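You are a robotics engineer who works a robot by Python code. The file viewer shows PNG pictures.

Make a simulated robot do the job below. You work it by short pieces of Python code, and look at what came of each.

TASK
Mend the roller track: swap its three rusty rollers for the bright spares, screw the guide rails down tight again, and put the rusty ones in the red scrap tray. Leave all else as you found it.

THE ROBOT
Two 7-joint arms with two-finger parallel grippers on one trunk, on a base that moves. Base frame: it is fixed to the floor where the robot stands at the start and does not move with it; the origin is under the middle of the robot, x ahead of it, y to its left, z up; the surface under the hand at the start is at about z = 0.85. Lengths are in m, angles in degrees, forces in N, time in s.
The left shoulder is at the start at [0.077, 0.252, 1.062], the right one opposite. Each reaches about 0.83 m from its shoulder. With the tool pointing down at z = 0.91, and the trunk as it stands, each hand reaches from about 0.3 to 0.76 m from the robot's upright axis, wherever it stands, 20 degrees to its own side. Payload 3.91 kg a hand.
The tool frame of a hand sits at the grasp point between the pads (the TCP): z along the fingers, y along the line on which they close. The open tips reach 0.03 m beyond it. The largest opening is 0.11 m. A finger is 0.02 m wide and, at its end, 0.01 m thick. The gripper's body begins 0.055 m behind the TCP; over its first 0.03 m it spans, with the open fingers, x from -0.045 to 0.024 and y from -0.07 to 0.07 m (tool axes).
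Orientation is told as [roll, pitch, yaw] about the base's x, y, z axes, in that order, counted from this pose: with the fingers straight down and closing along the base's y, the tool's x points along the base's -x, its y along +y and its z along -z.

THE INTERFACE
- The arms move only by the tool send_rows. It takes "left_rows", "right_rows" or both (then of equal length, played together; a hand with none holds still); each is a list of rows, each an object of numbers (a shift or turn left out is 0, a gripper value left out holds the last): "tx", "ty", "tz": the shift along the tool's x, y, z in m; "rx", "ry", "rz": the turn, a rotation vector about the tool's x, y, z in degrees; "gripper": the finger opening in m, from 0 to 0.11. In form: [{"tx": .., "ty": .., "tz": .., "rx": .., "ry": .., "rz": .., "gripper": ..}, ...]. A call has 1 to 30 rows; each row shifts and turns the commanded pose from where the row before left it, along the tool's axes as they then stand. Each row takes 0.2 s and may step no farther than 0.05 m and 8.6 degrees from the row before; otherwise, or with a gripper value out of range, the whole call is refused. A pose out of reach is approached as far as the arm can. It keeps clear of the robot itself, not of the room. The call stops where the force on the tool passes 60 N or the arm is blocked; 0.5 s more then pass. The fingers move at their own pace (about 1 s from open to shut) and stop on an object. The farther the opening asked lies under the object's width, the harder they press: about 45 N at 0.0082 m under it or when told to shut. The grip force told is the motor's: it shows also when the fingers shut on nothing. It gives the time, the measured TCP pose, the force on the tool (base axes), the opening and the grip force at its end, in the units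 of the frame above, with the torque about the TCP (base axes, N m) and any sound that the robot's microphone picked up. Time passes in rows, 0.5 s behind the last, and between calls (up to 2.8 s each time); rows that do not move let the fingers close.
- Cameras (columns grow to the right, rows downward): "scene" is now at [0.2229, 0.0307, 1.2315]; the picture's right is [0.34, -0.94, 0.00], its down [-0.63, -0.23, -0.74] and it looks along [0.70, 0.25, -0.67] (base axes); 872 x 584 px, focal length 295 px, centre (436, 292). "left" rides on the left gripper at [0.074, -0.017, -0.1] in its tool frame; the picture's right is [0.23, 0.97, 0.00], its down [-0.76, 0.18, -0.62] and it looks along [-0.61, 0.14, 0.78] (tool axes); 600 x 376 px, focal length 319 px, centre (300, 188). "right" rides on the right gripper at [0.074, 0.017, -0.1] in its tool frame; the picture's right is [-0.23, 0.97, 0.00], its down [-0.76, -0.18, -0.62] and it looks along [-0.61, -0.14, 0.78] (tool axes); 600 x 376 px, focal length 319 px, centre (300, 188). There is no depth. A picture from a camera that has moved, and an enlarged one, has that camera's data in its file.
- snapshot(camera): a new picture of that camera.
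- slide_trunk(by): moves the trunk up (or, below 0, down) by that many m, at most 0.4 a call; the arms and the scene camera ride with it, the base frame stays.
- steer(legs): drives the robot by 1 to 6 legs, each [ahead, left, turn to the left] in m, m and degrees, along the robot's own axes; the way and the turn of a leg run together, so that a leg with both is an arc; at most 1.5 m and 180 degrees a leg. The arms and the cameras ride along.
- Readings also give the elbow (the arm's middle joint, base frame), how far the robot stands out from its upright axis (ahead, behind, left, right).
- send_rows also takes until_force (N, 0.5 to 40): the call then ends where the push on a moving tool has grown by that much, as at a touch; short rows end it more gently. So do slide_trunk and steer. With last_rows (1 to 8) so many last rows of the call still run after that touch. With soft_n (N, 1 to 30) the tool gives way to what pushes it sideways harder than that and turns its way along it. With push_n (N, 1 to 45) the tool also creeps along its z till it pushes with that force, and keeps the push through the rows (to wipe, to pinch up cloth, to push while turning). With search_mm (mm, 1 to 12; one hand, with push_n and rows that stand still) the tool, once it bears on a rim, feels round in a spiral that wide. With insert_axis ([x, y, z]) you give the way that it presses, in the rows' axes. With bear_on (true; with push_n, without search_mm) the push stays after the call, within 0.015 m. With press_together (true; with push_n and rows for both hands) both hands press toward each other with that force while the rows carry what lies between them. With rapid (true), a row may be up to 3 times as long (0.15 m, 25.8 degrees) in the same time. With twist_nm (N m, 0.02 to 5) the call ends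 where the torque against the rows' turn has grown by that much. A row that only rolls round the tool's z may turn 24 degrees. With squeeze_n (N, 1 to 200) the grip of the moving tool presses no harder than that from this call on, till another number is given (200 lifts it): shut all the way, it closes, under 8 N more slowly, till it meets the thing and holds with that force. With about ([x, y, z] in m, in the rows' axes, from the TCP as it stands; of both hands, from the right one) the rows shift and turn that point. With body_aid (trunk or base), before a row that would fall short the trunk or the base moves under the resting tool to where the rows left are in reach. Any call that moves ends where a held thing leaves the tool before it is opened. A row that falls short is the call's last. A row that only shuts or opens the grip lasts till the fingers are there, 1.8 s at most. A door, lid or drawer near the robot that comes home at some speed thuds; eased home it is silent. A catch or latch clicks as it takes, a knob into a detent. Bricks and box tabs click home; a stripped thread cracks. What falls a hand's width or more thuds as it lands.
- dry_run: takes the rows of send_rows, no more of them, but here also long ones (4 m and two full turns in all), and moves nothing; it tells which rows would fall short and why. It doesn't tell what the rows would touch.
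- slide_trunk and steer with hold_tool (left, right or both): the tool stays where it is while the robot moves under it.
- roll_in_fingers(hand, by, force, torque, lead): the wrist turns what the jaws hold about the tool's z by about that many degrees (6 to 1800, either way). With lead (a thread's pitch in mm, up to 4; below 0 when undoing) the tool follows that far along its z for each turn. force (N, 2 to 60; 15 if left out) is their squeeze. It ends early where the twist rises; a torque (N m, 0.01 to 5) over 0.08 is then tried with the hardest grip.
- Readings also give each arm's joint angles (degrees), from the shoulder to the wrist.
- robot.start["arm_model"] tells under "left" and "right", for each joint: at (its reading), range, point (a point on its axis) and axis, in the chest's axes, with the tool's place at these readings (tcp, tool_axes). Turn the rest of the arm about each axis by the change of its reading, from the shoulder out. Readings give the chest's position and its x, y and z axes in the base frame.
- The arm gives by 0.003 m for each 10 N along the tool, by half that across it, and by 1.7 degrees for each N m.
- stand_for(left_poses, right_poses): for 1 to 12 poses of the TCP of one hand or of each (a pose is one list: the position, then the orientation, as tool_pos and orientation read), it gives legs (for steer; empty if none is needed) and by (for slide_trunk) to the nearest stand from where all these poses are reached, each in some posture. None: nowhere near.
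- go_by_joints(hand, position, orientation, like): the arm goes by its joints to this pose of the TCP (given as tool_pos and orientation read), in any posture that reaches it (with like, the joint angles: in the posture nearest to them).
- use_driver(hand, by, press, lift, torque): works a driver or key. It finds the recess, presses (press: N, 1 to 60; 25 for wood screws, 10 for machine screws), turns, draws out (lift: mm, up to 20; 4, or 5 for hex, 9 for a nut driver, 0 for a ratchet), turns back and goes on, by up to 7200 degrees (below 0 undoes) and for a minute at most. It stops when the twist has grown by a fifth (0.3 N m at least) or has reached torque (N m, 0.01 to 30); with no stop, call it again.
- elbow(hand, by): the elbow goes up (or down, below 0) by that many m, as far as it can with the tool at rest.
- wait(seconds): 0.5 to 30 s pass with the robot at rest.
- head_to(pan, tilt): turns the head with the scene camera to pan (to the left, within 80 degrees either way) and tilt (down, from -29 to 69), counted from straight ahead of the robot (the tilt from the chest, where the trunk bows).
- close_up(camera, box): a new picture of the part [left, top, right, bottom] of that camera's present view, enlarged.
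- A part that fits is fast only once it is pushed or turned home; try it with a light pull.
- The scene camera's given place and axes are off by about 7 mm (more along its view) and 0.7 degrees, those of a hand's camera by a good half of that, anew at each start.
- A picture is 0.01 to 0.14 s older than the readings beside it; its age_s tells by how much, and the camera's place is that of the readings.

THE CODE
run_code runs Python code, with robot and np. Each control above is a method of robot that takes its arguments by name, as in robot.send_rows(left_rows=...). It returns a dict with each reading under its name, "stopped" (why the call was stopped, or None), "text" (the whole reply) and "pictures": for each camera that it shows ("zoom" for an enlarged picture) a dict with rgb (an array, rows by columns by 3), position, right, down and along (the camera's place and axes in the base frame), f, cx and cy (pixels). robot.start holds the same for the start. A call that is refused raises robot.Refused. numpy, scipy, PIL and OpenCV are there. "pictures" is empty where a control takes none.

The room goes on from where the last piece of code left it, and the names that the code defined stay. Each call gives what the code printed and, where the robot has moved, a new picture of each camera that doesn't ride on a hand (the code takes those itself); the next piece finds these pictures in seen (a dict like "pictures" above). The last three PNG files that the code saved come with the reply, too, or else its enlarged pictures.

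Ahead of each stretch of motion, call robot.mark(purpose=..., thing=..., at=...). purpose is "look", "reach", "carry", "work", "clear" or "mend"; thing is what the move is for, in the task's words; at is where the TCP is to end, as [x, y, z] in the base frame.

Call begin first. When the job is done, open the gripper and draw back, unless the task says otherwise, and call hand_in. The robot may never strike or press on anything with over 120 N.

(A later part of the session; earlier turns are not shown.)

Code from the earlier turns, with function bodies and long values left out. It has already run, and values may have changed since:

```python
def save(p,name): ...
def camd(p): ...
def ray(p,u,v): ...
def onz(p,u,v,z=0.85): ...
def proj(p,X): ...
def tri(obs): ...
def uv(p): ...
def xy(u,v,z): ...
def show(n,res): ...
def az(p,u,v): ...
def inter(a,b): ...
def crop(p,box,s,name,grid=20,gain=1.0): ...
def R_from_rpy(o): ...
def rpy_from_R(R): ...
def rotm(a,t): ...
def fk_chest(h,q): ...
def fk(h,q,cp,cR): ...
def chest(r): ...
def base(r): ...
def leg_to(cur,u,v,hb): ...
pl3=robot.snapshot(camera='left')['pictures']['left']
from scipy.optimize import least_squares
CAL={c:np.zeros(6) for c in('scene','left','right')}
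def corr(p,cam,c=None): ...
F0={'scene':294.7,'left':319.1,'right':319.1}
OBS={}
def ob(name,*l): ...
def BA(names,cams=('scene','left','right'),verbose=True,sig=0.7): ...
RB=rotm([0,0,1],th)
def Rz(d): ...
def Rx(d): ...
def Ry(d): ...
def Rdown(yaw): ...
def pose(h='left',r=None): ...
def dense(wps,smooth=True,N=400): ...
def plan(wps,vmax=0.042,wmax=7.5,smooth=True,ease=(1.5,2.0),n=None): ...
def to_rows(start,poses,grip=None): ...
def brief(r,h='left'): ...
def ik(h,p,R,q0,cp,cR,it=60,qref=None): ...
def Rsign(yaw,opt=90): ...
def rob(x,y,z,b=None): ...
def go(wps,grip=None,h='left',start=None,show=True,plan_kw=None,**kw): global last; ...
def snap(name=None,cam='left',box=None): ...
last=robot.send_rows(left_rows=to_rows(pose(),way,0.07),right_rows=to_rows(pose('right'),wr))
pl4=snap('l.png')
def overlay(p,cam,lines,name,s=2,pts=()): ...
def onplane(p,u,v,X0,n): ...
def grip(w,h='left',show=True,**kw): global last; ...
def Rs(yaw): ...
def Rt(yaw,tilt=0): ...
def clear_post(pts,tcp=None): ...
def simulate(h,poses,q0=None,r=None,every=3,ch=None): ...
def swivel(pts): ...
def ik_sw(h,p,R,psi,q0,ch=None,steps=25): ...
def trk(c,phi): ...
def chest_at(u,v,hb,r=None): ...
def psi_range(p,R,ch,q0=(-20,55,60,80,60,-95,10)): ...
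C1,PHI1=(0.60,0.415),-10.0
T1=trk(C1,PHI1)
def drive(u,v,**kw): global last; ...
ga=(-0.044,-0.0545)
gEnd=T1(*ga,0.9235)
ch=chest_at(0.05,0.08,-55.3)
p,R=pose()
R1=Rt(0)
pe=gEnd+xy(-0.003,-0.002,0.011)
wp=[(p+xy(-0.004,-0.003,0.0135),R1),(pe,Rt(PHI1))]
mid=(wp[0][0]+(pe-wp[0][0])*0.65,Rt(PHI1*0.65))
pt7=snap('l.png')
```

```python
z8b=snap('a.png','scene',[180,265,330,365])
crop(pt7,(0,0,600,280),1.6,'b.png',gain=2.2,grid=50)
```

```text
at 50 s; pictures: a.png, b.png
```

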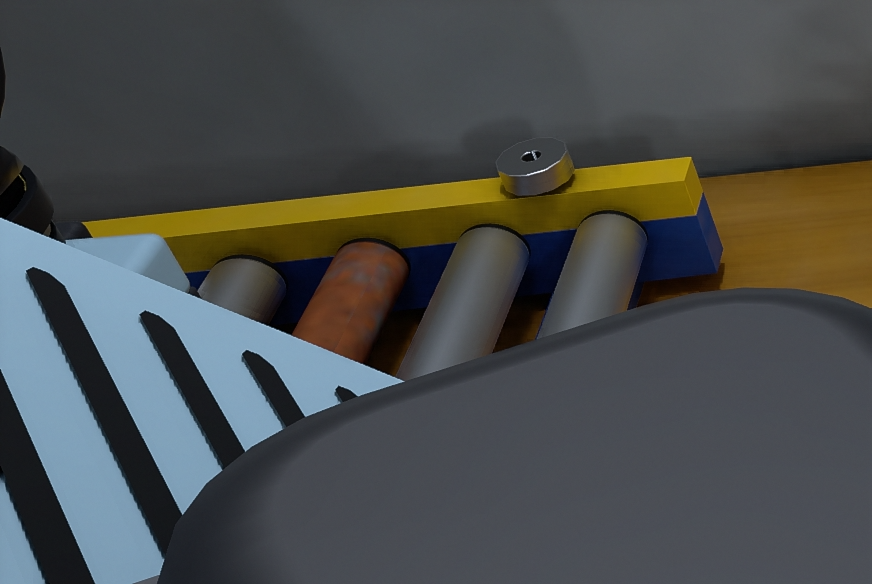

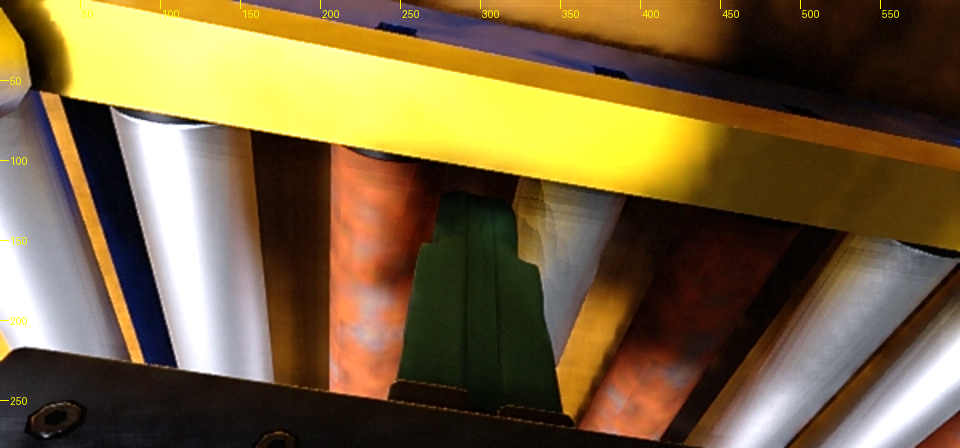

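```python
c=corr(pt7,'left');cs=corr(z8b,'scene')
print('nutFR',uv(onz(cs,531,156,0.943)),'rail corner',uv(onz(cs,691,157,0.924)),uv(onz(cs,85,222,0.924)))
print('near rail inner top edge',[uv(onz(c,*x,0.924)) for x in ((40,58),(205,89),(400,124),(598,156))])
print('near rail outer top edge',[uv(onz(c,*x,0.924)) for x in ((90,0),(300,41),(598,105))])
print('slots',[uv(onz(c,*x,0.904)) for x in ((249,21),(382,47),(510,72))])
for n,(l,r_) in {'2':((87,130),(163,130)),'2b':((108,220),(170,225)),'3':((206,150),(206,235))}.items():
    print(n,uv(onz(c,*l,0.901)),uv(onz(c,*r_,0.901)))
```

```text
nutFR [0.9081 0.3744 0.943 ] rail corner [0.9207 0.308  0.924 ] [0.9204 0.5841 0.924 ]
near rail inner top edge [array([0.6894, 0.392 , 0.924 ]), array([0.69  , 0.4477, 0.924 ]), array([0.6902, 0.5236, 0.924 ]), array([0.6888, 0.6134, 0.924 ])]
near rail outer top edge [array([0.6678, 0.4126, 0.924 ]), array([0.6673, 0.4788, 0.924 ]), array([0.6685, 0.5953, 0.924 ])]
slots [array([0.669 , 0.4596, 0.904 ]), array([0.6684, 0.5125, 0.904 ]), array([0.6678, 0.5689, 0.904 ])]
2 [0.7315 0.3873 0.901 ] [0.7248 0.423  0.901 ]
2b [0.7935 0.386  0.901 ] [0.7912 0.4222 0.901 ]
3 [0.7325 0.4433 0.901 ] [0.7963 0.4437 0.901 ]
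at 50 s; pictures: none, as the robot has not moved
```

```python
g2=xy(0.706,0.4595,0.906)
robot.mark(purpose="mend",thing="roller track",at=g2.tolist())
p,R=pose()
PHI1=-8.0;T1=trk(C1,PHI1)
simulate('left',plan([(p,R),(g2,Rt(0)),(T1(-0.089,-0.109,0.915),Rt(PHI1))],smooth=False),every=3)
assert simulate.m[0]>0.108
go([(p+[0,0,0.022],R)],show=False,plan_kw=dict(vmax=0.025,ease=(0,0)))
go([(g2+[0,0,0.05],Rt(0))],grip=0.041,plan_kw=dict(vmax=0.012,ease=(0,0)))
pt8=snap('l.png')
```

```text
0 [0.71  0.474 0.926] [-46.  49.  67.  80.  69. -89.   8.] err 0.000 elbow [0.4  0.49 1.13] post 0.150 0.150
3 [0.63  0.408 0.909] [-49.  38.  64. 105.  66. -90.  21.] err 0.000 elbow [0.34 0.51 1.11] post 0.133 0.133
6 [0.533 0.343 0.913] [-53.  27.  59. 130.  61. -92.  31.] err 0.000 elbow [0.27 0.51 1.11] post 0.128 0.128
8 [0.497 0.319 0.915] [-54.  24.  56. 138.  58. -93.  35.] err 0.000 elbow [0.25 0.51 1.1 ] post 0.129 0.129
min post elbow 0.128 link 0.128, min elbow z 1.10, max err 0.0000
t=52.1 stop=None left uvz=[0.7068 0.4605 0.9571] rpyB=[ 0.1  0.  -0.2] F=[ 0.4 -0.3 -0.3] M=[0.02 0.02 0.  ] w=0.0414 g=0.1 q=[-47.8, 49.2, 71.1, 85.0, 69.4, -93.9, 11.9] el=[0.398 0.498 1.135]
    ["left joints allow a turn about the tool's z of: [180.0, -170.0]"]
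at 52 s; pictures: scene, l.png
```

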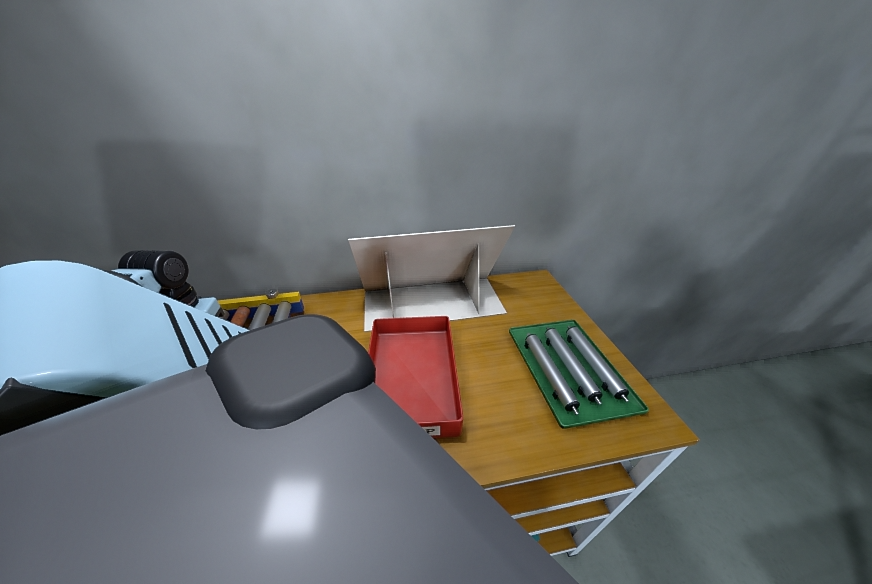

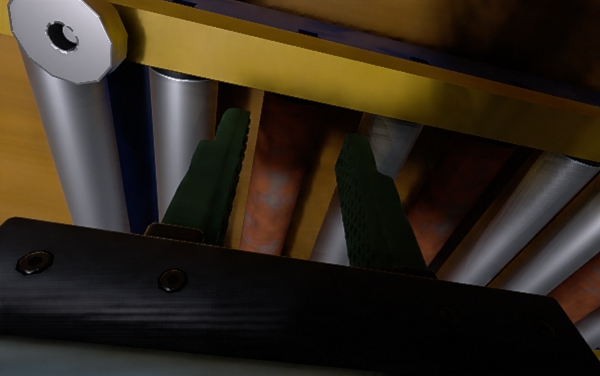

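```python
c=corr(pt8,'left')
print(uv(onz(c,240,247,0.901)),uv(onz(c,283,255,0.901)),uv(onz(c,262,95,0.901)),uv(onz(c,300,98,0.924)))
p,R=pose();w=last['left_width']
for sx in (1,-1):
    for sy in (-1,1): print(sx,sy,proj(c,p+R@np.array([sx*0.01,sy*w/2,0.03])),proj(pt8,p+R@np.array([sx*0.01,sy*w/2,0.03])))
crop(pt8,(190,80,410,220),4,'a.png',gain=2.5,grid=10)
```

```text
[0.8194 0.4452 0.901 ] [0.8212 0.4774 0.901 ] [0.7024 0.4432 0.901 ] [0.6902 0.4599 0.924 ]
1 -1 [250.8481 105.0365] [260.0861 111.1484]
1 1 [343.5533 125.1771] [350.1337 130.5739]
-1 -1 [244.984 144.644] [253.6439 149.3219]
-1 1 [330.6095 161.6662] [336.9939 165.8229]
at 52 s; pictures: a.png
```

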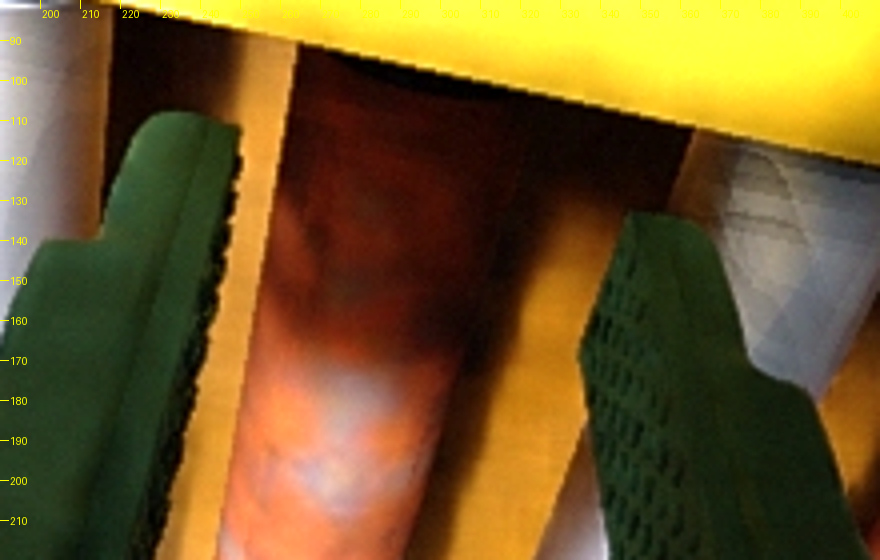

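```python
g2=xy(0.7055,0.460,0.906)
go([(g2,Rt(0))],until_force=8,plan_kw=dict(vmax=0.01,ease=(0,0)))
if not last['stopped']:
    grip(0.0)
    pt9=snap('l.png')
```

```text
t=54.6 stop=None left uvz=[0.7045 0.4602 0.9063] rpyB=[0.1 0.  0.3] F=[ 0.1 -0.   0.3] M=[ 0.02 -0.    0.  ] w=0.0414 g=0.1 q=[-44.1, 48.0, 63.5, 82.0, 67.3, -88.0, 11.3] el=[0.398 0.491 1.119]
    ["left joints allow a turn about the tool's z of: [180.0, -190.0]"]
t=55.1 stop=None left uvz=[0.7041 0.4586 0.906 ] rpyB=[0.  0.  0.3] F=[ 0.2 -2.9  1.3] M=[-0.03  0.03 -0.02] w=0.0308 g=45.2 q=[-44.1, 48.0, 63.4, 82.0, 67.4, -88.0, 11.3] el=[0.398 0.491 1.119]
    ["left joints allow a turn about the tool's z of: [180.0, -190.0]"]
at 55 s; pictures: scene, l.png
```

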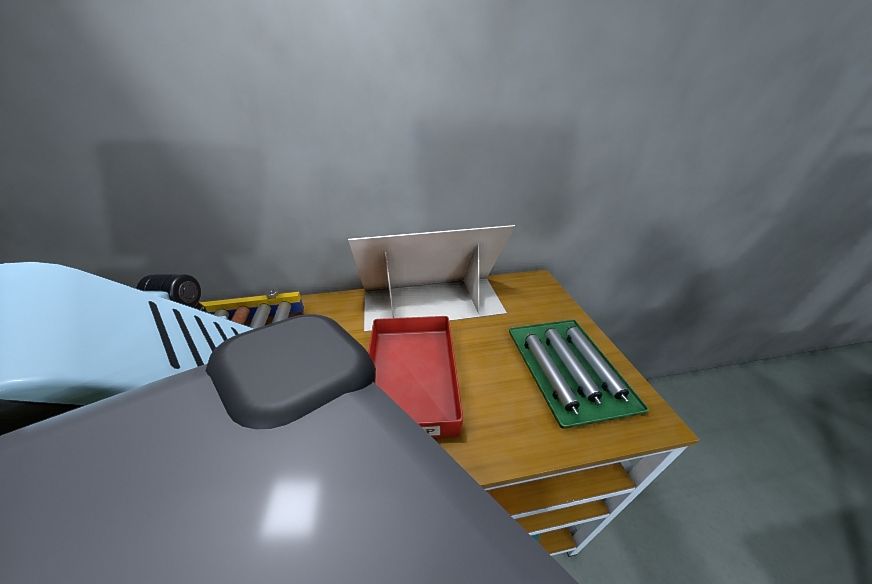

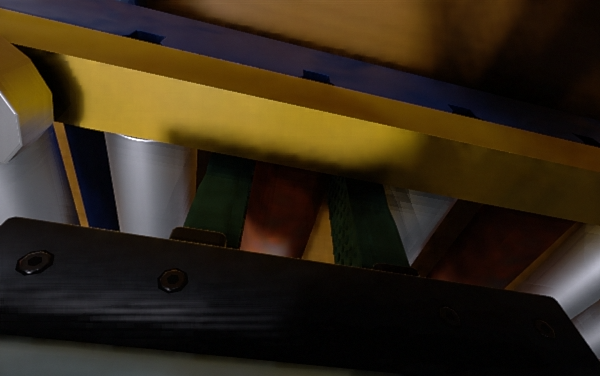

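```python
pA,RA=pose()
pE=T1(-0.091,-0.109,0.906)
robot.mark(purpose="work",thing="roller track, pulled forward",at=pE.tolist())
lift=np.array([0,0,0.010])
def along(t): return (pA+(pE-pA)*t+lift,Rt(PHI1*t))
go([along(0.02),along(0.33)],plan_kw=dict(vmax=0.01,smooth=False))
pt10=snap('l.png')
```

```text
t=57.8 stop=None left uvz=[0.6448 0.4247 0.9099] rpyB=[ 1.3 -0.5 -2.3] F=[ 25.9  26.2 -15.9] M=[ 0.63 -0.49 -0.17] w=0.0309 g=44.6 q=[-49.6, 39.2, 64.5, 102.5, 65.2, -89.5, 19.8] el=[0.346 0.507 1.116]
    ["left joints allow a turn about the tool's z of: [190.0, -170.0]"]
at 58 s; pictures: scene, l.png
```

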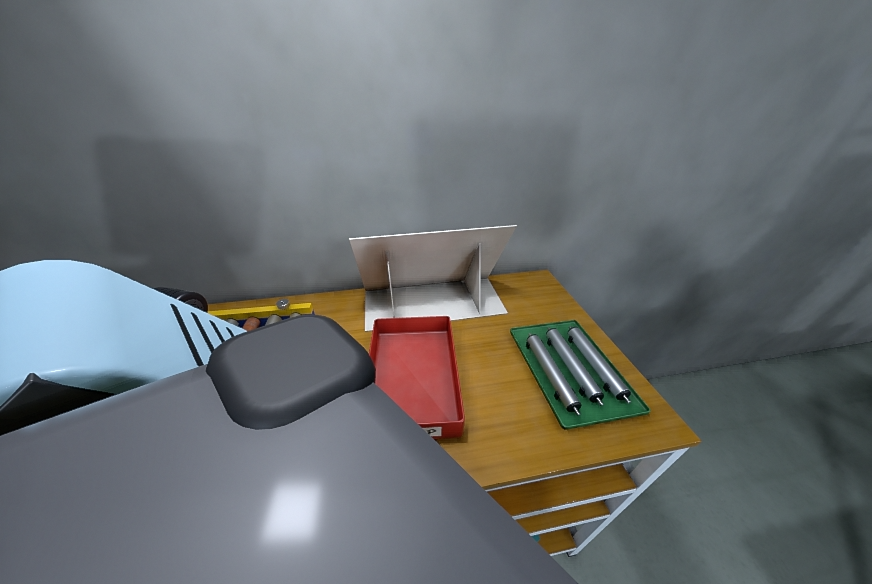

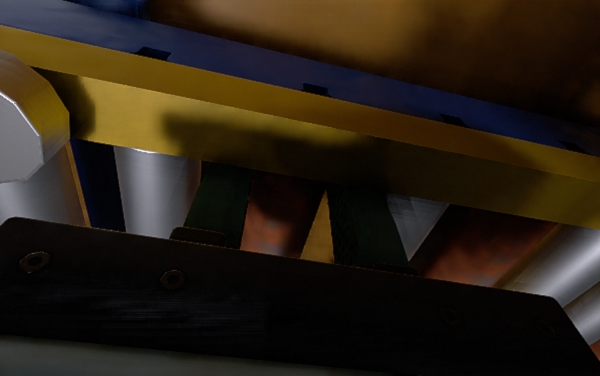

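```python
st=along(0.33)
lift=np.array([0,0,0.0125])
go([along(0.9)],start=st,plan_kw=dict(vmax=0.011))
pt11=snap('l.png')
z9=snap('a.png','scene',[230,280,470,440])
```

```text
t=61.4 stop=None left uvz=[0.5242 0.3457 0.9122] rpyB=[ 1.6 -0.5 -6.9] F=[ 22.4  21.4 -19.3] M=[ 0.29 -0.44  0.18] w=0.0309 g=44.5 q=[-53.7, 26.0, 58.7, 132.3, 58.6, -92.3, 32.4] el=[0.267 0.513 1.109]
    ["left joints allow a turn about the tool's z of: [210.0, -150.0]"]
at 62 s; pictures: scene, l.png, a.png
```

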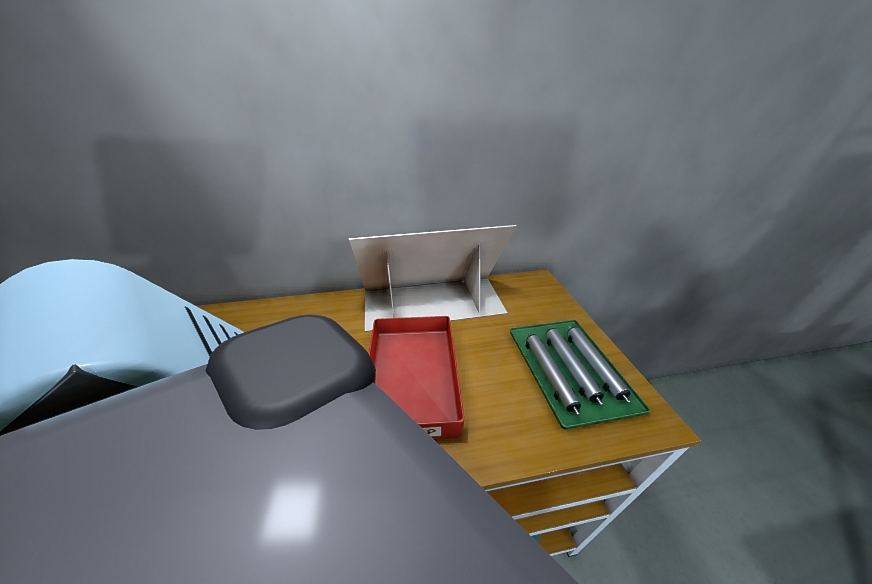

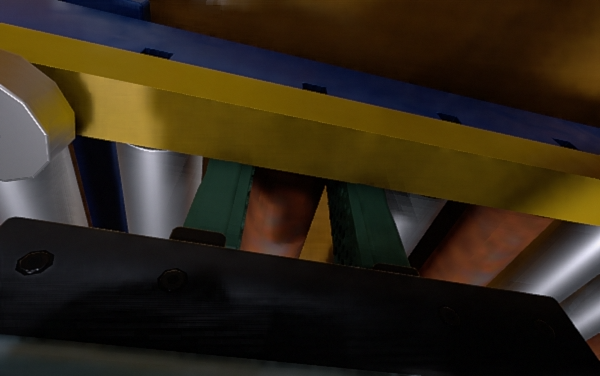

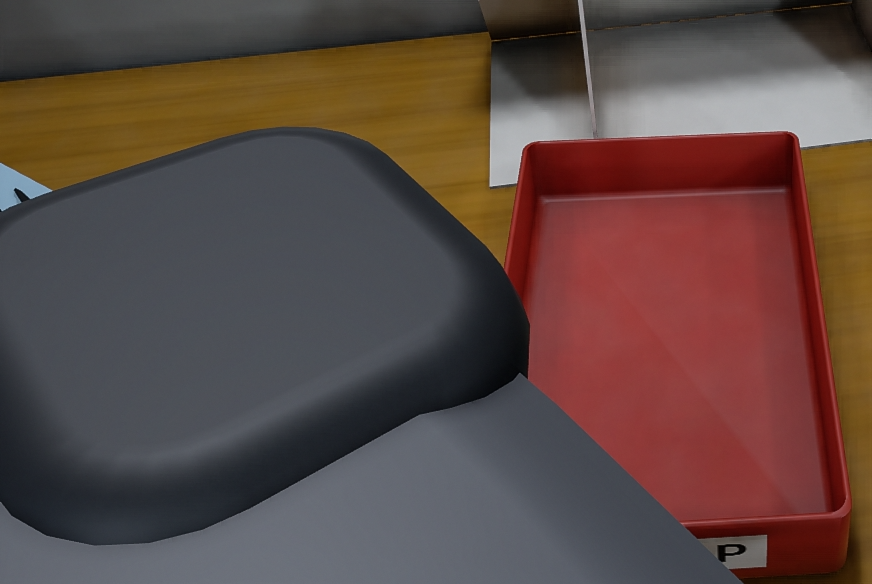

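```python
c=corr(pt11,'left')
s_=[uv(onz(c,*x,0.904)) for x in ((157,57),(315,93),(450,122),(567,148))];print(s_,np.degrees(np.arctan2(-(s_[3][0]-s_[0][0]),s_[3][1]-s_[0][1])))
st=along(0.9);pm,Rm=pose()
d=xy(-0.028,-0.025,0)
go([(st[0]+d,Rz(-1)@st[1])],start=st,plan_kw=dict(vmax=0.011))
pm,Rm=pose()
# relax: bring the aim back onto where the tool is
go([(np.r_[pm[:2],pm[2]-0.0015],Rz(-0.3)@Rt(rpy_from_R(RB.T@Rm)[2]))],start=(st[0]+d,Rz(-1)@st[1]),plan_kw=dict(vmax=0.008,ease=(0,0)))
```

```text
[array([0.4889, 0.2986, 0.904 ]), array([0.4957, 0.3506, 0.904 ]), array([0.5019, 0.4024, 0.904 ]), array([0.5085, 0.4545, 0.904 ])] -7.162136377092383
t=62.9 stop=stopped in row 5 (left hand): the force on the tool passed its limit at 63 N (the readings are from after the stop); the commanded pose is now the measured one left uvz=[0.5062 0.3299 0.9121] rpyB=[ 2.9 -0.9 -7. ] F=[ 3.1  3.1 -5.5] M=[0.18 0.12 0.04] w=0.0308 g=44.7 q=[-53.8, 25.1, 55.9, 136.6, 55.3, -93.3, 36.1] el=[0.26  0.511 1.105]
    ["left joints allow a turn about the tool's z of: [210.0, -150.0]", 'stops so far: 1, the hardest at 63 N', 'stopped in row 5 (left hand): the force on the tool passed its limit at 63 N (the readings are from after the stop); the commanded pose is now the measured one']
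t=64.1 stop=None left uvz=[0.5111 0.334  0.9121] rpyB=[ 0.4 -0.4 -7.2] F=[-29.1 -35.6   5.3] M=[-0.59  0.29 -0.09] w=0.0309 g=44.6 q=[-50.3, 23.1, 57.7, 132.9, 57.2, -94.7, 30.3] el=[0.253 0.505 1.089]
    ["left joints allow a turn about the tool's z of: [210.0, -160.0]", 'stops so far: 1, the hardest at 63 N']
at 64 s; hardest force stop 63 N; pictures: scene
```

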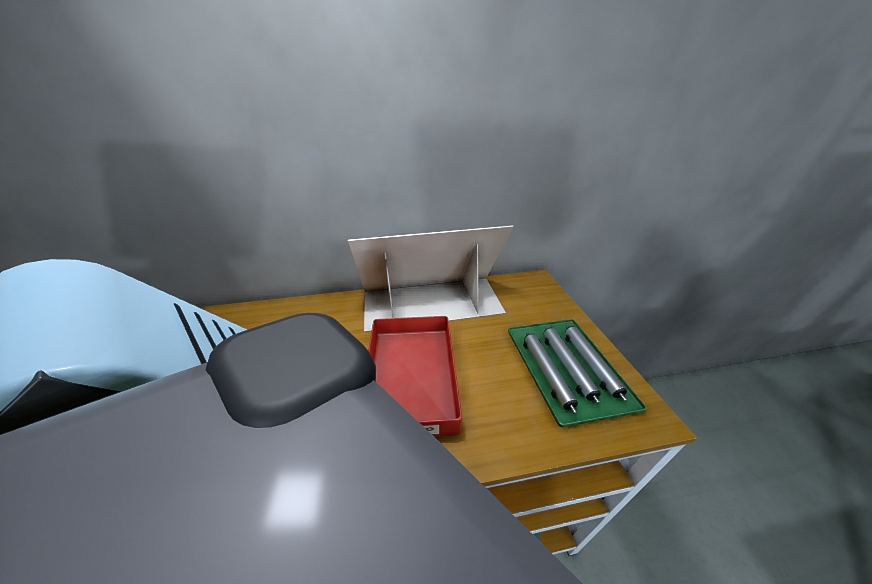

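```python
def shift(d,h='left',show=True,n=1,grip_=None,**kw):
    "relative shift of the aim, d in world axes"
    global last
    p,R=pose(h);t=R.T@np.array(d)/n
    rows=[dict(tx=float(t[0]),ty=float(t[1]),tz=float(t[2])) for _ in range(n)]
    if grip_ is not None: rows[0]['gripper']=grip_
    last=robot.send_rows(**{h+'_rows':rows},**kw)
    if show: brief(last,h)
shift(xy(-0.012,-0.014,0.002),n=2)
pt12=snap('l.png')
```

```text
t=64.9 stop=None left uvz=[0.5103 0.3328 0.911 ] rpyB=[ 1.8 -0.8 -6.9] F=[-0.4 -9.7  0.7] M=[-0.13  0.36 -0.37] w=0.0308 g=45.4 q=[-50.3, 23.1, 56.7, 134.8, 54.9, -95.6, 32.4] el=[0.253 0.504 1.089]
    ["left joints allow a turn about the tool's z of: [210.0, -150.0]", 'stops so far: 1, the hardest at 63 N']
at 65 s; pictures: scene, l.png
```

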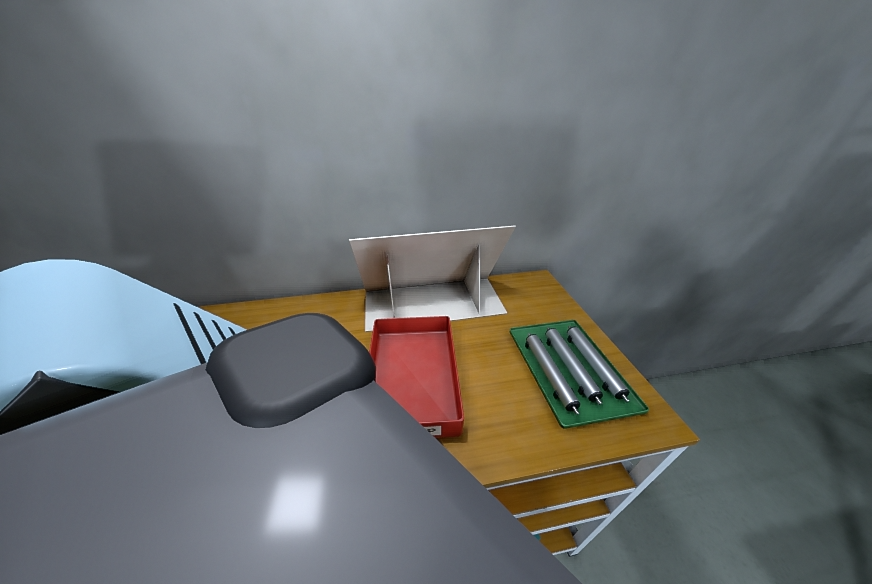

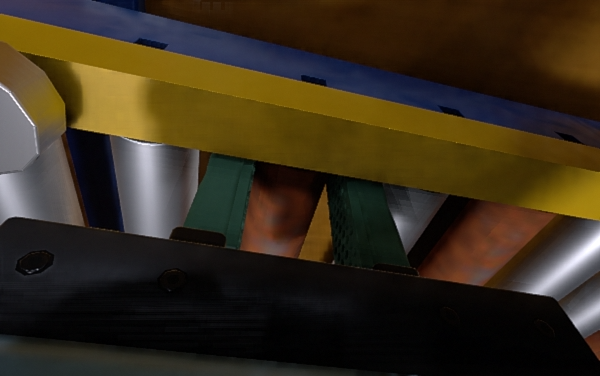

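```python
c=corr(pt12,'left')
s_=[uv(onz(c,*x,0.904)) for x in ((151,48),(314,85),(451,115),(569,141))];print(s_,np.degrees(np.arctan2(-(s_[3][0]-s_[0][0]),s_[3][1]-s_[0][1])))
crop(pl3,(115,75,195,165),9,'a.png',gain=2.0,grid=10)
crop(pl3,(385,135,465,215),9,'b.png',gain=1.6,grid=10)
crop(pl4,(170,85,420,195),4,'c.png',gain=1.2,grid=10)
```

```text
[array([0.4704, 0.2859, 0.904 ]), array([0.4772, 0.3375, 0.904 ]), array([0.4835, 0.3887, 0.904 ]), array([0.4899, 0.4399, 0.904 ])] -7.2189801099068855
at 65 s; pictures: a.png, b.png, c.png
```

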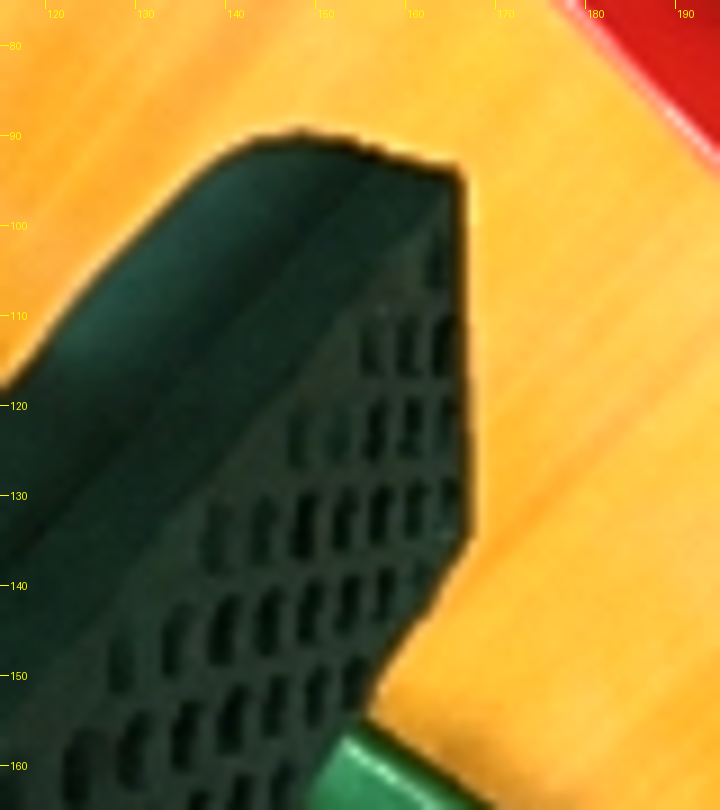

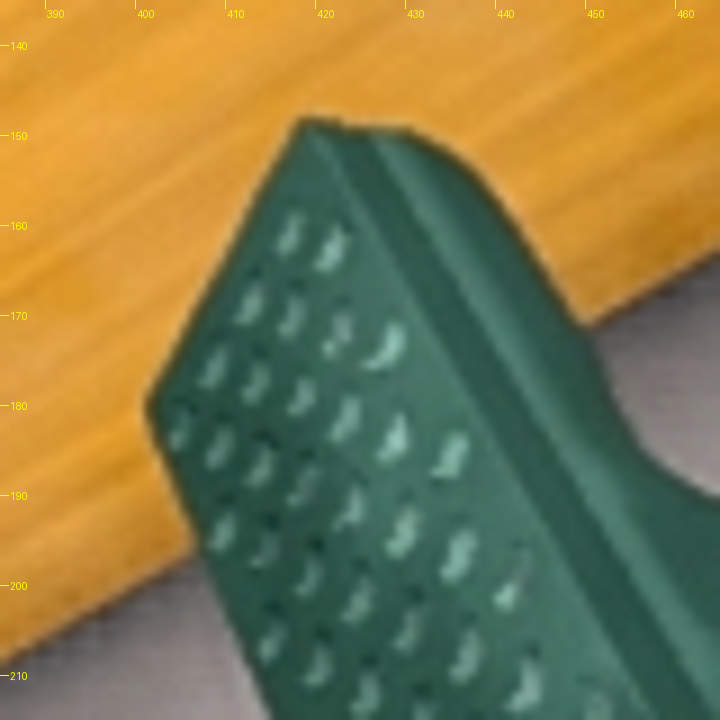

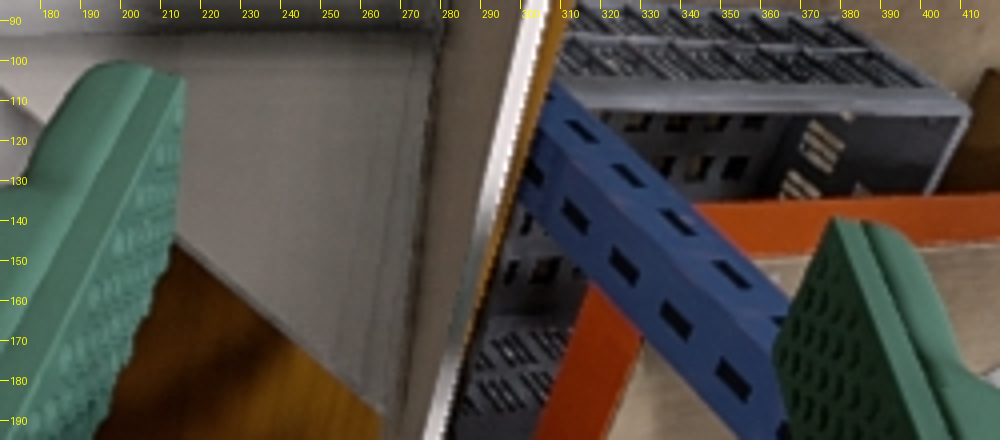

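```python
p,R=pose()
CT=dict(position=R.T@(np.array(pt12['position'])-p),right=R.T@np.array(pt12['right']),down=R.T@np.array(pt12['down']),along=R.T@np.array(pt12['along']),f=319.1,cx=300.,cy=188.)
print({k:np.round(v,4) for k,v in CT.items()})
FT=[(0.11,1,-1,166.3,93.5),(0.11,-1,-1,167.5,134.5),(0.11,1,1,418.5,148),(0.11,-1,1,401,180),(0.0701,1,-1,216.2,104.5),(0.0701,-1,-1,213.3,144.5),(0.0701,1,1,378,139.5),(0.0701,-1,1,363,173.5),(0.0414,1,-1,250,111),(0.0414,1,1,347,133),(0.0414,-1,1,335,169)]
def ftres(cal,e):
    c=corr(CT,'left',cal)
    return np.concatenate([(proj(c,[sx*(0.01+e[0]),sy*(w/2+e[1]),0.03+e[2]])-[u,v])/0.5 for w,sx,sy,u,v in FT]+[e/[0.0005,0.0005,0.001]])
sol=least_squares(lambda x:np.r_[ftres(x[:6],x[6:]),x[:3]/0.003,x[3:6]/0.35],np.zeros(9),x_scale=[.003]*3+[.3]*3+[.001]*3)
print(sol.x,np.round(ftres(sol.x[:6],sol.x[6:])*0.5,1)); print(np.sqrt(np.diag(np.linalg.inv(sol.jac.T@sol.jac))))
print(CAL['left'])
```

```text
{'position': array([ 0.074 , -0.0173, -0.1005]), 'right': array([ 0.2251,  0.9743, -0.0007]), 'down': array([-0.7613,  0.1754, -0.6241]), 'along': array([-0.608 ,  0.141 ,  0.7813]), 'f': np.float64(319.1), 'cx': np.float64(300.0), 'cy': np.float64(188.0)}
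[ 0.002  -0.0007  0.005   0.0765  0.1623 -0.2386 -0.0002  0.0009 -0.0005] [ 0.2  0.3  0.1  0.5  0.3 -0.  -0.2  1.  -0.2 -0.1 -0.3 -0.6 -0.  -0.3
 -0.2 -0.   0.3  0.7  0.5 -0.3 -0.5 -1.1 -0.2  0.9 -0.2]
[0.0007 0.001  0.001  0.3185 0.2582 0.107  0.0001 0.0002 0.001 ]
[ 0.0033  0.0017  0.0036 -0.0135  0.0821  0.0335]
at 65 s; pictures: none, as the robot has not moved
```

```python
def BA(names,cams=('scene','left','right'),verbose=True,sig=0.7):
    X0=[tri([(corr(p,c),u,v) for c,p,u,v in OBS[n]])[0] for n in names]
    x0=np.concatenate([CAL[c] for c in cams]+X0+[np.zeros(3)]);nc=len(cams)
    def res(x,full=False):
        cal=dict(CAL);cal.update({c:x[6*i:6*i+6] for i,c in enumerate(cams)});out=[];cache={}
        for j,n in enumerate(names):
            X=x[6*nc+3*j:6*nc+3*j+3]
            for c,p,u,v in OBS[n]:
                if id(p) not in cache: cache[id(p)]=corr(p,c,cal[c])
                k=F0[c]/p['f'];dist=np.linalg.norm(X-np.array(p['position']))
                out.append((proj(cache[id(p)],X)-[u,v])*k/np.hypot(sig*(0.5+0.5*k),F0[c]*0.0007/dist))
        if full: return out
        for c in cams:
            s=(0.005,0.5) if c=='scene' else (0.003,0.3)
            out.append(cal[c][:3]/s[0]);out.append(cal[c][3:]/s[1])
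        out.append(ftres(cal['left'],x[-3:]))
        return np.concatenate(out)
    sol=least_squares(res,x0,loss='soft_l1',f_scale=1.5,x_scale=np.concatenate([[.003]*3+[.3]*3]*nc+[[.003]*3]*(len(names)+1)))
    x=sol.x
    for i,c in enumerate(cams): CAL[c]=x[6*i:6*i+6].copy()
    P={n:x[6*nc+3*j:6*nc+3*j+3] for j,n in enumerate(names)}
    print({c:CAL[c] for c in cams},x[-3:])
    if verbose:
        e=res(x,True);k=0
        for n in names:
            m=len(OBS[n]);print(n,uv(P[n]),np.round([np.linalg.norm(a) for a in e[k:k+m]],1));k+=m
    return P
P=BA(list(OBS),verbose=False);print(uv(P['nutFR']),uv(P['railFRb']),uv(P['benchFR']))
_go=go
def go(wps,minpost=0.108,**kw):
    h=kw.get('h','left')
    if h=='left':
        simulate('left',plan([pose()]+list(wps),**(kw.get('plan_kw') or {})),every=None)
        m=simulate.m
        assert m[0]>minpost and m[1]>minpost-0.02 and m[2]>1.02 and m[3]<0.002, m
    return _go(wps,**kw)
def brief(r,h='left'):
    p,R=pose(h,r)
    print(f"t={r['clock']} {h} uvz={uv(p)} rpyB={np.round(rpy_from_R(RB.T@R),1)} F={np.round(RB.T@np.array(r[h+'_ft_force']),1)} M={np.round(RB.T@np.array(r[h+'_moment']),2)} w={r[h+'_width']} g={r[h+'_finger_force']} q={r[h+'_joint angles']} el={np.round(uv(np.array(r[h+'_elbow'])),3)}")
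    known=('clock','left_','right_','trunk travel','robot x','stands out','chest','head pan','left joints allow','right joints allow','stops so far')
    ex=[l for l in r['text'].split('\n') if not l.startswith(known)]
    if ex: print('   ',ex)
p,R=pose()
robot.mark(purpose="clear",thing="roller track",at=(p+[0,0,0.07]).tolist())
grip(0.041)
p,R=pose()
lookFL=xy(0.735,0.57,1.04)
robot.mark(purpose="reach",thing="far left thumb nut",at=lookFL.tolist())
go([(p+[0,0,0.065],Rt(-7.2)),(xy(0.56,0.38,1.03),Rt(-7.2)),(lookFL,Rt(-7.2))])
pn1=snap('l.png')
```

```text
{'scene': array([-0.0011,  0.0066,  0.0076, -0.2985, -0.1252,  0.2664]), 'left': array([ 0.0015, -0.0011,  0.0051, -0.0637,  0.3365, -0.12  ]), 'right': array([-0.0012,  0.0007, -0.0077,  0.0865,  0.1178, -0.2332])} [-0.0003  0.0009 -0.0004]
[0.9461 0.4094 0.9407] [0.956  0.3423 0.9241] [ 0.3649 -0.5252  0.8454]
t=66.6 left uvz=[0.5109 0.3346 0.9099] rpyB=[ 2.4 -1.3 -6.1] F=[-0.2 -0.3  0.4] M=[-0.01 -0.01  0.03] w=0.0409 g=0.1 q=[-50.2, 22.9, 56.7, 135.0, 54.0, -95.7, 33.2] el=[0.251 0.504 1.086]
t=69.5 left uvz=[0.7362 0.5714 1.0398] rpyB=[-0.2  0.2 -7.1] F=[-0.4 -0.4  0.2] M=[-0.02  0.    0.  ] w=0.0409 g=0.0 q=[-54.6, 59.2, 88.7, 57.2, 67.6, -100.4, -17.3] el=[0.441 0.492 1.186]
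at 69 s; pictures: scene, l.png
```

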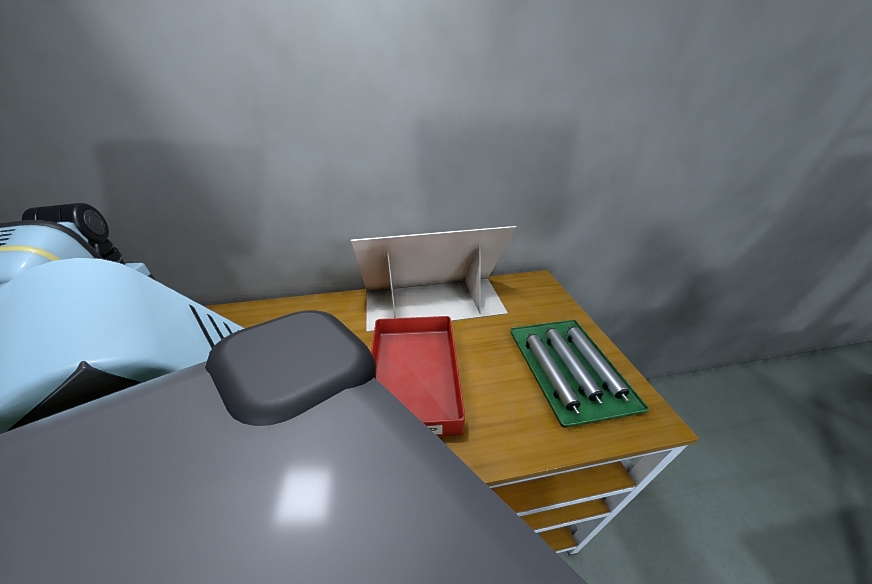

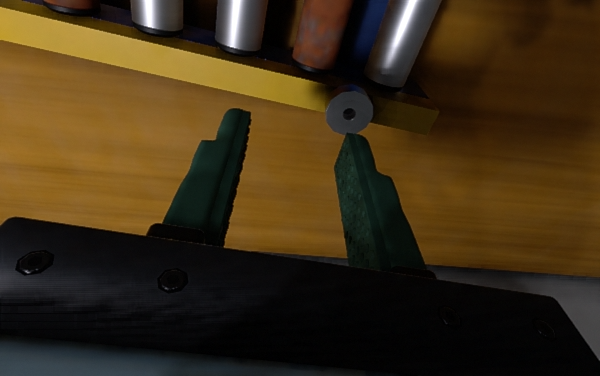

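```python
zn1=snap('a.png',box=[290,60,450,160])
c=corr(pn1,'left');print(uv(onz(c,349,114,0.941)))
drive(0.056,0.108)
pn2=snap('l.png')
X=onz(c,349,114,0.941);a=proj(corr(pn2,'left'),X)
zn2=snap('b.png',box=[int(a[0])-60,int(a[1])-54,int(a[0])+100,int(a[1])+46])
```

```text
[0.7514 0.6082 0.941 ]
t=70.9 left uvz=[0.734  0.5998 1.0404] rpyB=[ 0.1  0.3 -7.1] F=[ 0.2  0.1 -0.3] M=[-0.   -0.01  0.  ] w=0.0409 g=0.0 q=[-54.6, 58.9, 88.7, 57.8, 67.5, -100.4, -17.1] el=[0.439 0.519 1.186]
base [0.0543 0.1125 0.    ] -55.0
at 71 s; pictures: scene, a.png, l.png, b.png
```

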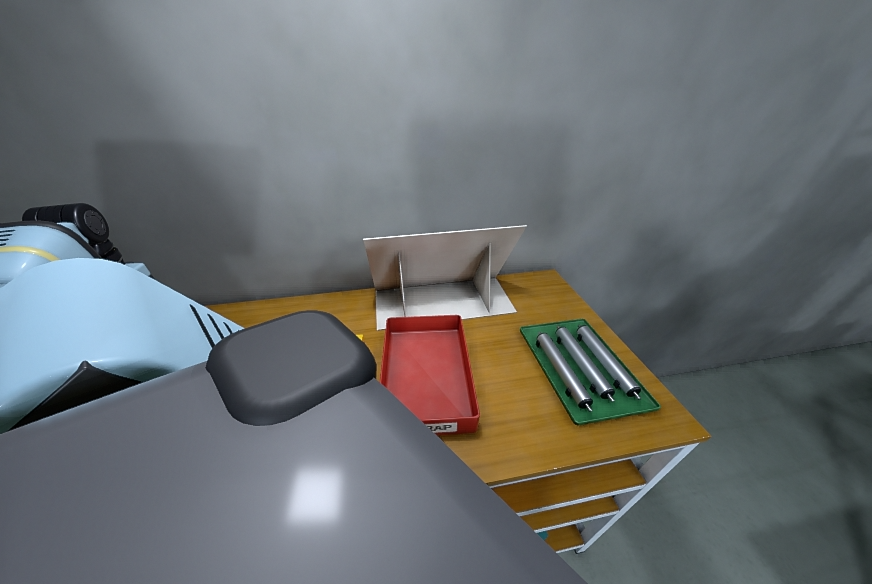

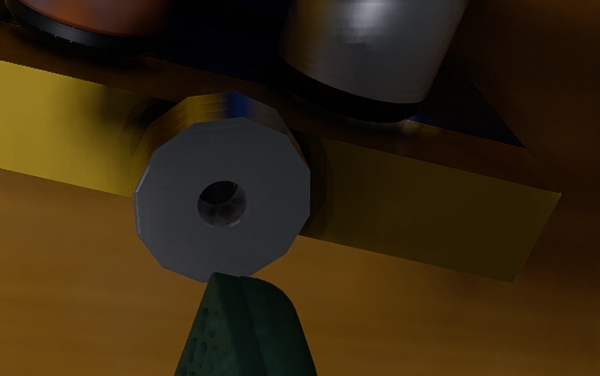

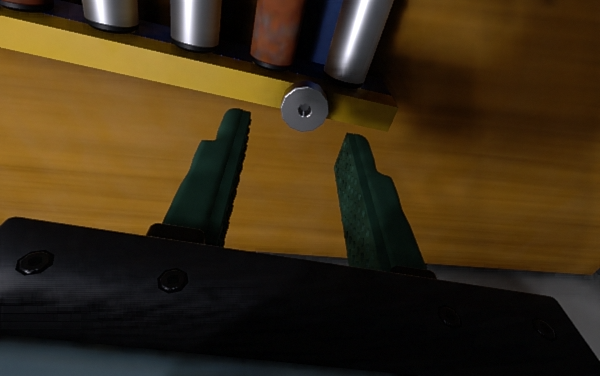

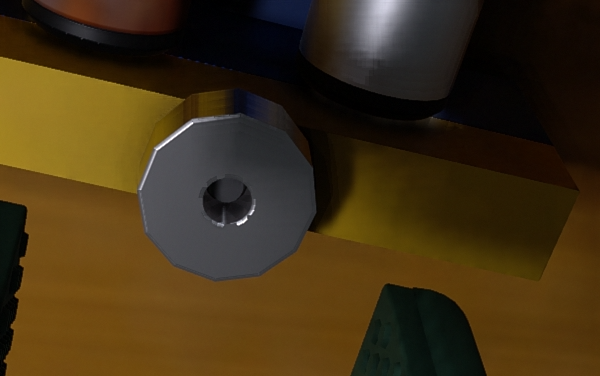

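```python
def circ(p,pts,z):
    c=corr(p,'left');X=np.array([onz(c,u,v,z)[:2] for u,v in pts])
    A=np.c_[2*X,np.ones(len(X))];s=np.linalg.lstsq(A,(X**2).sum(1),rcond=None)[0]
    r=np.sqrt(s[2]+s[:2]@s[:2]);return np.r_[s[:2],z],r,np.std(np.linalg.norm(X-s[:2],axis=1))
v2=[(240,113),(195,118),(156,148),(138,190),(145,234),(174,266),(217,281),(260,276),(297,251),(316,211),(311,166),(283,129)]
for zz in (0.938,0.941,0.944):
    X,r_,e=circ(zn2,v2,zz);print(zz,uv(X),2*r_,e,uv(onz(corr(zn1,'left'),222,203,zz)),uv(onz(corr(zn2,'left'),228,201,zz)))
c=corr(zn2,'left')
print('rail end',uv(onz(c,578,190,0.924)),uv(onz(c,541,281,0.924)),uv(onz(c,0,57,0.924)),uv(onz(c,0,164,0.924)))
X,r_,e=circ(zn2,v2,0.941)
V=onz(c,240,113,0.941)
for h in (0.012,0.014,0.016,0.018): print(h,proj(c,V-[0,0,h]))
FLp=X
pre=np.r_[X[:2],0.995]
robot.mark(purpose="reach",thing="far left thumb nut",at=[*X[:2],0.958])
go([(pre,Rt(-7.2))],grip=0.048)
pn3=snap('l.png');a=proj(corr(pn3,'left'),X)
zn3=snap('b.png',box=[int(a[0])-80,int(a[1])-55,int(a[0])+80,int(a[1])+45])
```

```text
0.938 [0.752  0.6088 0.938 ] 0.032130932675459085 0.00010097336941255416 [0.7527 0.609  0.938 ] [0.752  0.6089 0.938 ]
0.941 [0.7507 0.6086 0.941 ] 0.03164685521031629 9.945212715022455e-05 [0.7514 0.6084 0.941 ] [0.7506 0.6086 0.941 ]
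0.944 [0.7493 0.6083 0.944 ] 0.031162777745099256 9.793088488790971e-05 [0.75   0.6077 0.944 ] [0.7493 0.6084 0.944 ]
rail end [0.7489 0.6755 0.924 ] [0.7685 0.674  0.924 ] [0.7358 0.5666 0.924 ] [0.7557 0.5667 0.924 ]
0.012 [238.4048  87.4731]
0.014 [238.1528  83.4399]
0.016 [237.9044  79.4663]
0.018 [237.6598  75.5509]
t=71.9 left uvz=[0.7507 0.6082 0.9959] rpyB=[-0.2 -0.1 -7.1] F=[-0.6  0.4  0.6] M=[ 0.01 -0.   -0.01] w=0.048 g=0.0 q=[-49.1, 62.0, 79.8, 47.9, 67.6, -93.3, -21.3] el=[0.46  0.507 1.177]
at 72 s; pictures: scene, l.png, b.png
```

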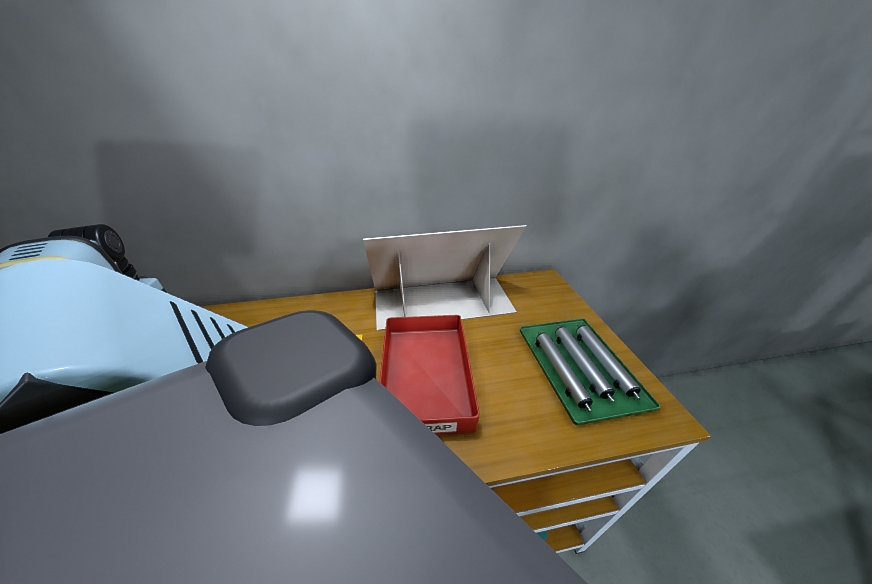

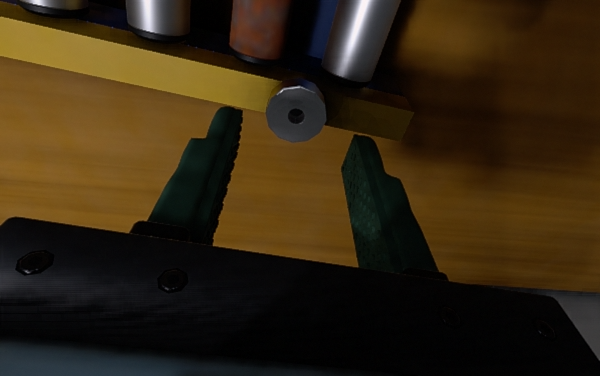

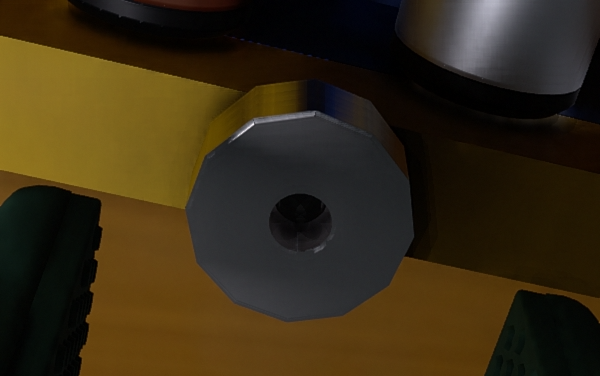

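```python
v3=[(316,111),(254,119),(205,156),(186,208),(197,264),(234,304),(288,323),(344,316),(391,284),(414,236),(408,180),(371,133)]
for zz in (0.934,0.937,0.940,0.943):
    X,r_,e=circ(zn3,v3,zz);X2,r2,e2=circ(zn2,v2,zz);print(zz,uv(X),2*r_,uv(X2),2*r2)
c3,c2=corr(zn3,'left'),corr(zn2,'left')
for zz in (0.92,0.924,0.928):
    Ln=[]
    for c,pts in ((c2,((0,57),(578,190),(0,164),(541,281))),(c3,((0,35),(590,158),(0,170),(590,294)))):
        A=[uv(onz(c,*x,zz)) for x in pts]
        f=lambda a,b:a[0]+(b[0]-a[0])*(0.6086-a[1])/(b[1]-a[1])
        Ln.append((round(f(A[0],A[1]),4),round(f(A[2],A[3]),4)))
    print(zz,Ln)
V=onz(c3,316,111,0.938)
for h in (0.011,0.012,0.013): print(h,proj(c3,V-[0,0,h]))
```

```text
0.934 [0.7564 0.6088 0.934 ] 0.03319367266462667 [0.7539 0.609  0.934 ] 0.03277636929566839
0.937 [0.7549 0.6087 0.937 ] 0.03256516389752503 [0.7525 0.6088 0.937 ] 0.03229229183049076
0.94 [0.7535 0.6085 0.94  ] 0.03193665513040926 [0.7511 0.6086 0.94  ] 0.0318082143652882
0.943 [0.752  0.6084 0.943 ] 0.031308146363299795 [0.7498 0.6084 0.943 ] 0.03132413690019424
0.92 [(np.float64(0.7423), np.float64(0.7625)), (np.float64(0.7435), np.float64(0.7648))]
0.924 [(np.float64(0.7408), np.float64(0.7607)), (np.float64(0.742), np.float64(0.7628))]
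0.928 [(np.float64(0.7394), np.float64(0.7589)), (np.float64(0.7405), np.float64(0.7608))]
0.011 [315.8101  81.1087]
0.012 [315.7938  78.5435]
0.013 [315.7776  76.0021]
at 72 s; pictures: none, as the robot has not moved
```

```python
gFL=xy(0.7535,0.6085,0.9585)
go([(gFL,Rt(-7.2))],plan_kw=dict(vmax=0.015))
pn4=snap('l.png');a=proj(corr(pn4,'left'),gFL-[0,0,0.0185])
zn4=snap('b.png',box=[int(a[0])-80,int(a[1])-55,int(a[0])+80,int(a[1])+45])
```

```text
t=73.1 left uvz=[0.7545 0.6093 0.9602] rpyB=[-0.2 -0.1 -7.1] F=[-0.4 -0.4 -0.2] M=[-0.01 -0.01 -0.03] w=0.048 g=0.1 q=[-43.5, 62.8, 72.0, 42.6, 67.9, -88.4, -23.6] el=[0.472 0.497 1.166]
at 73 s; pictures: scene, l.png, b.png
```

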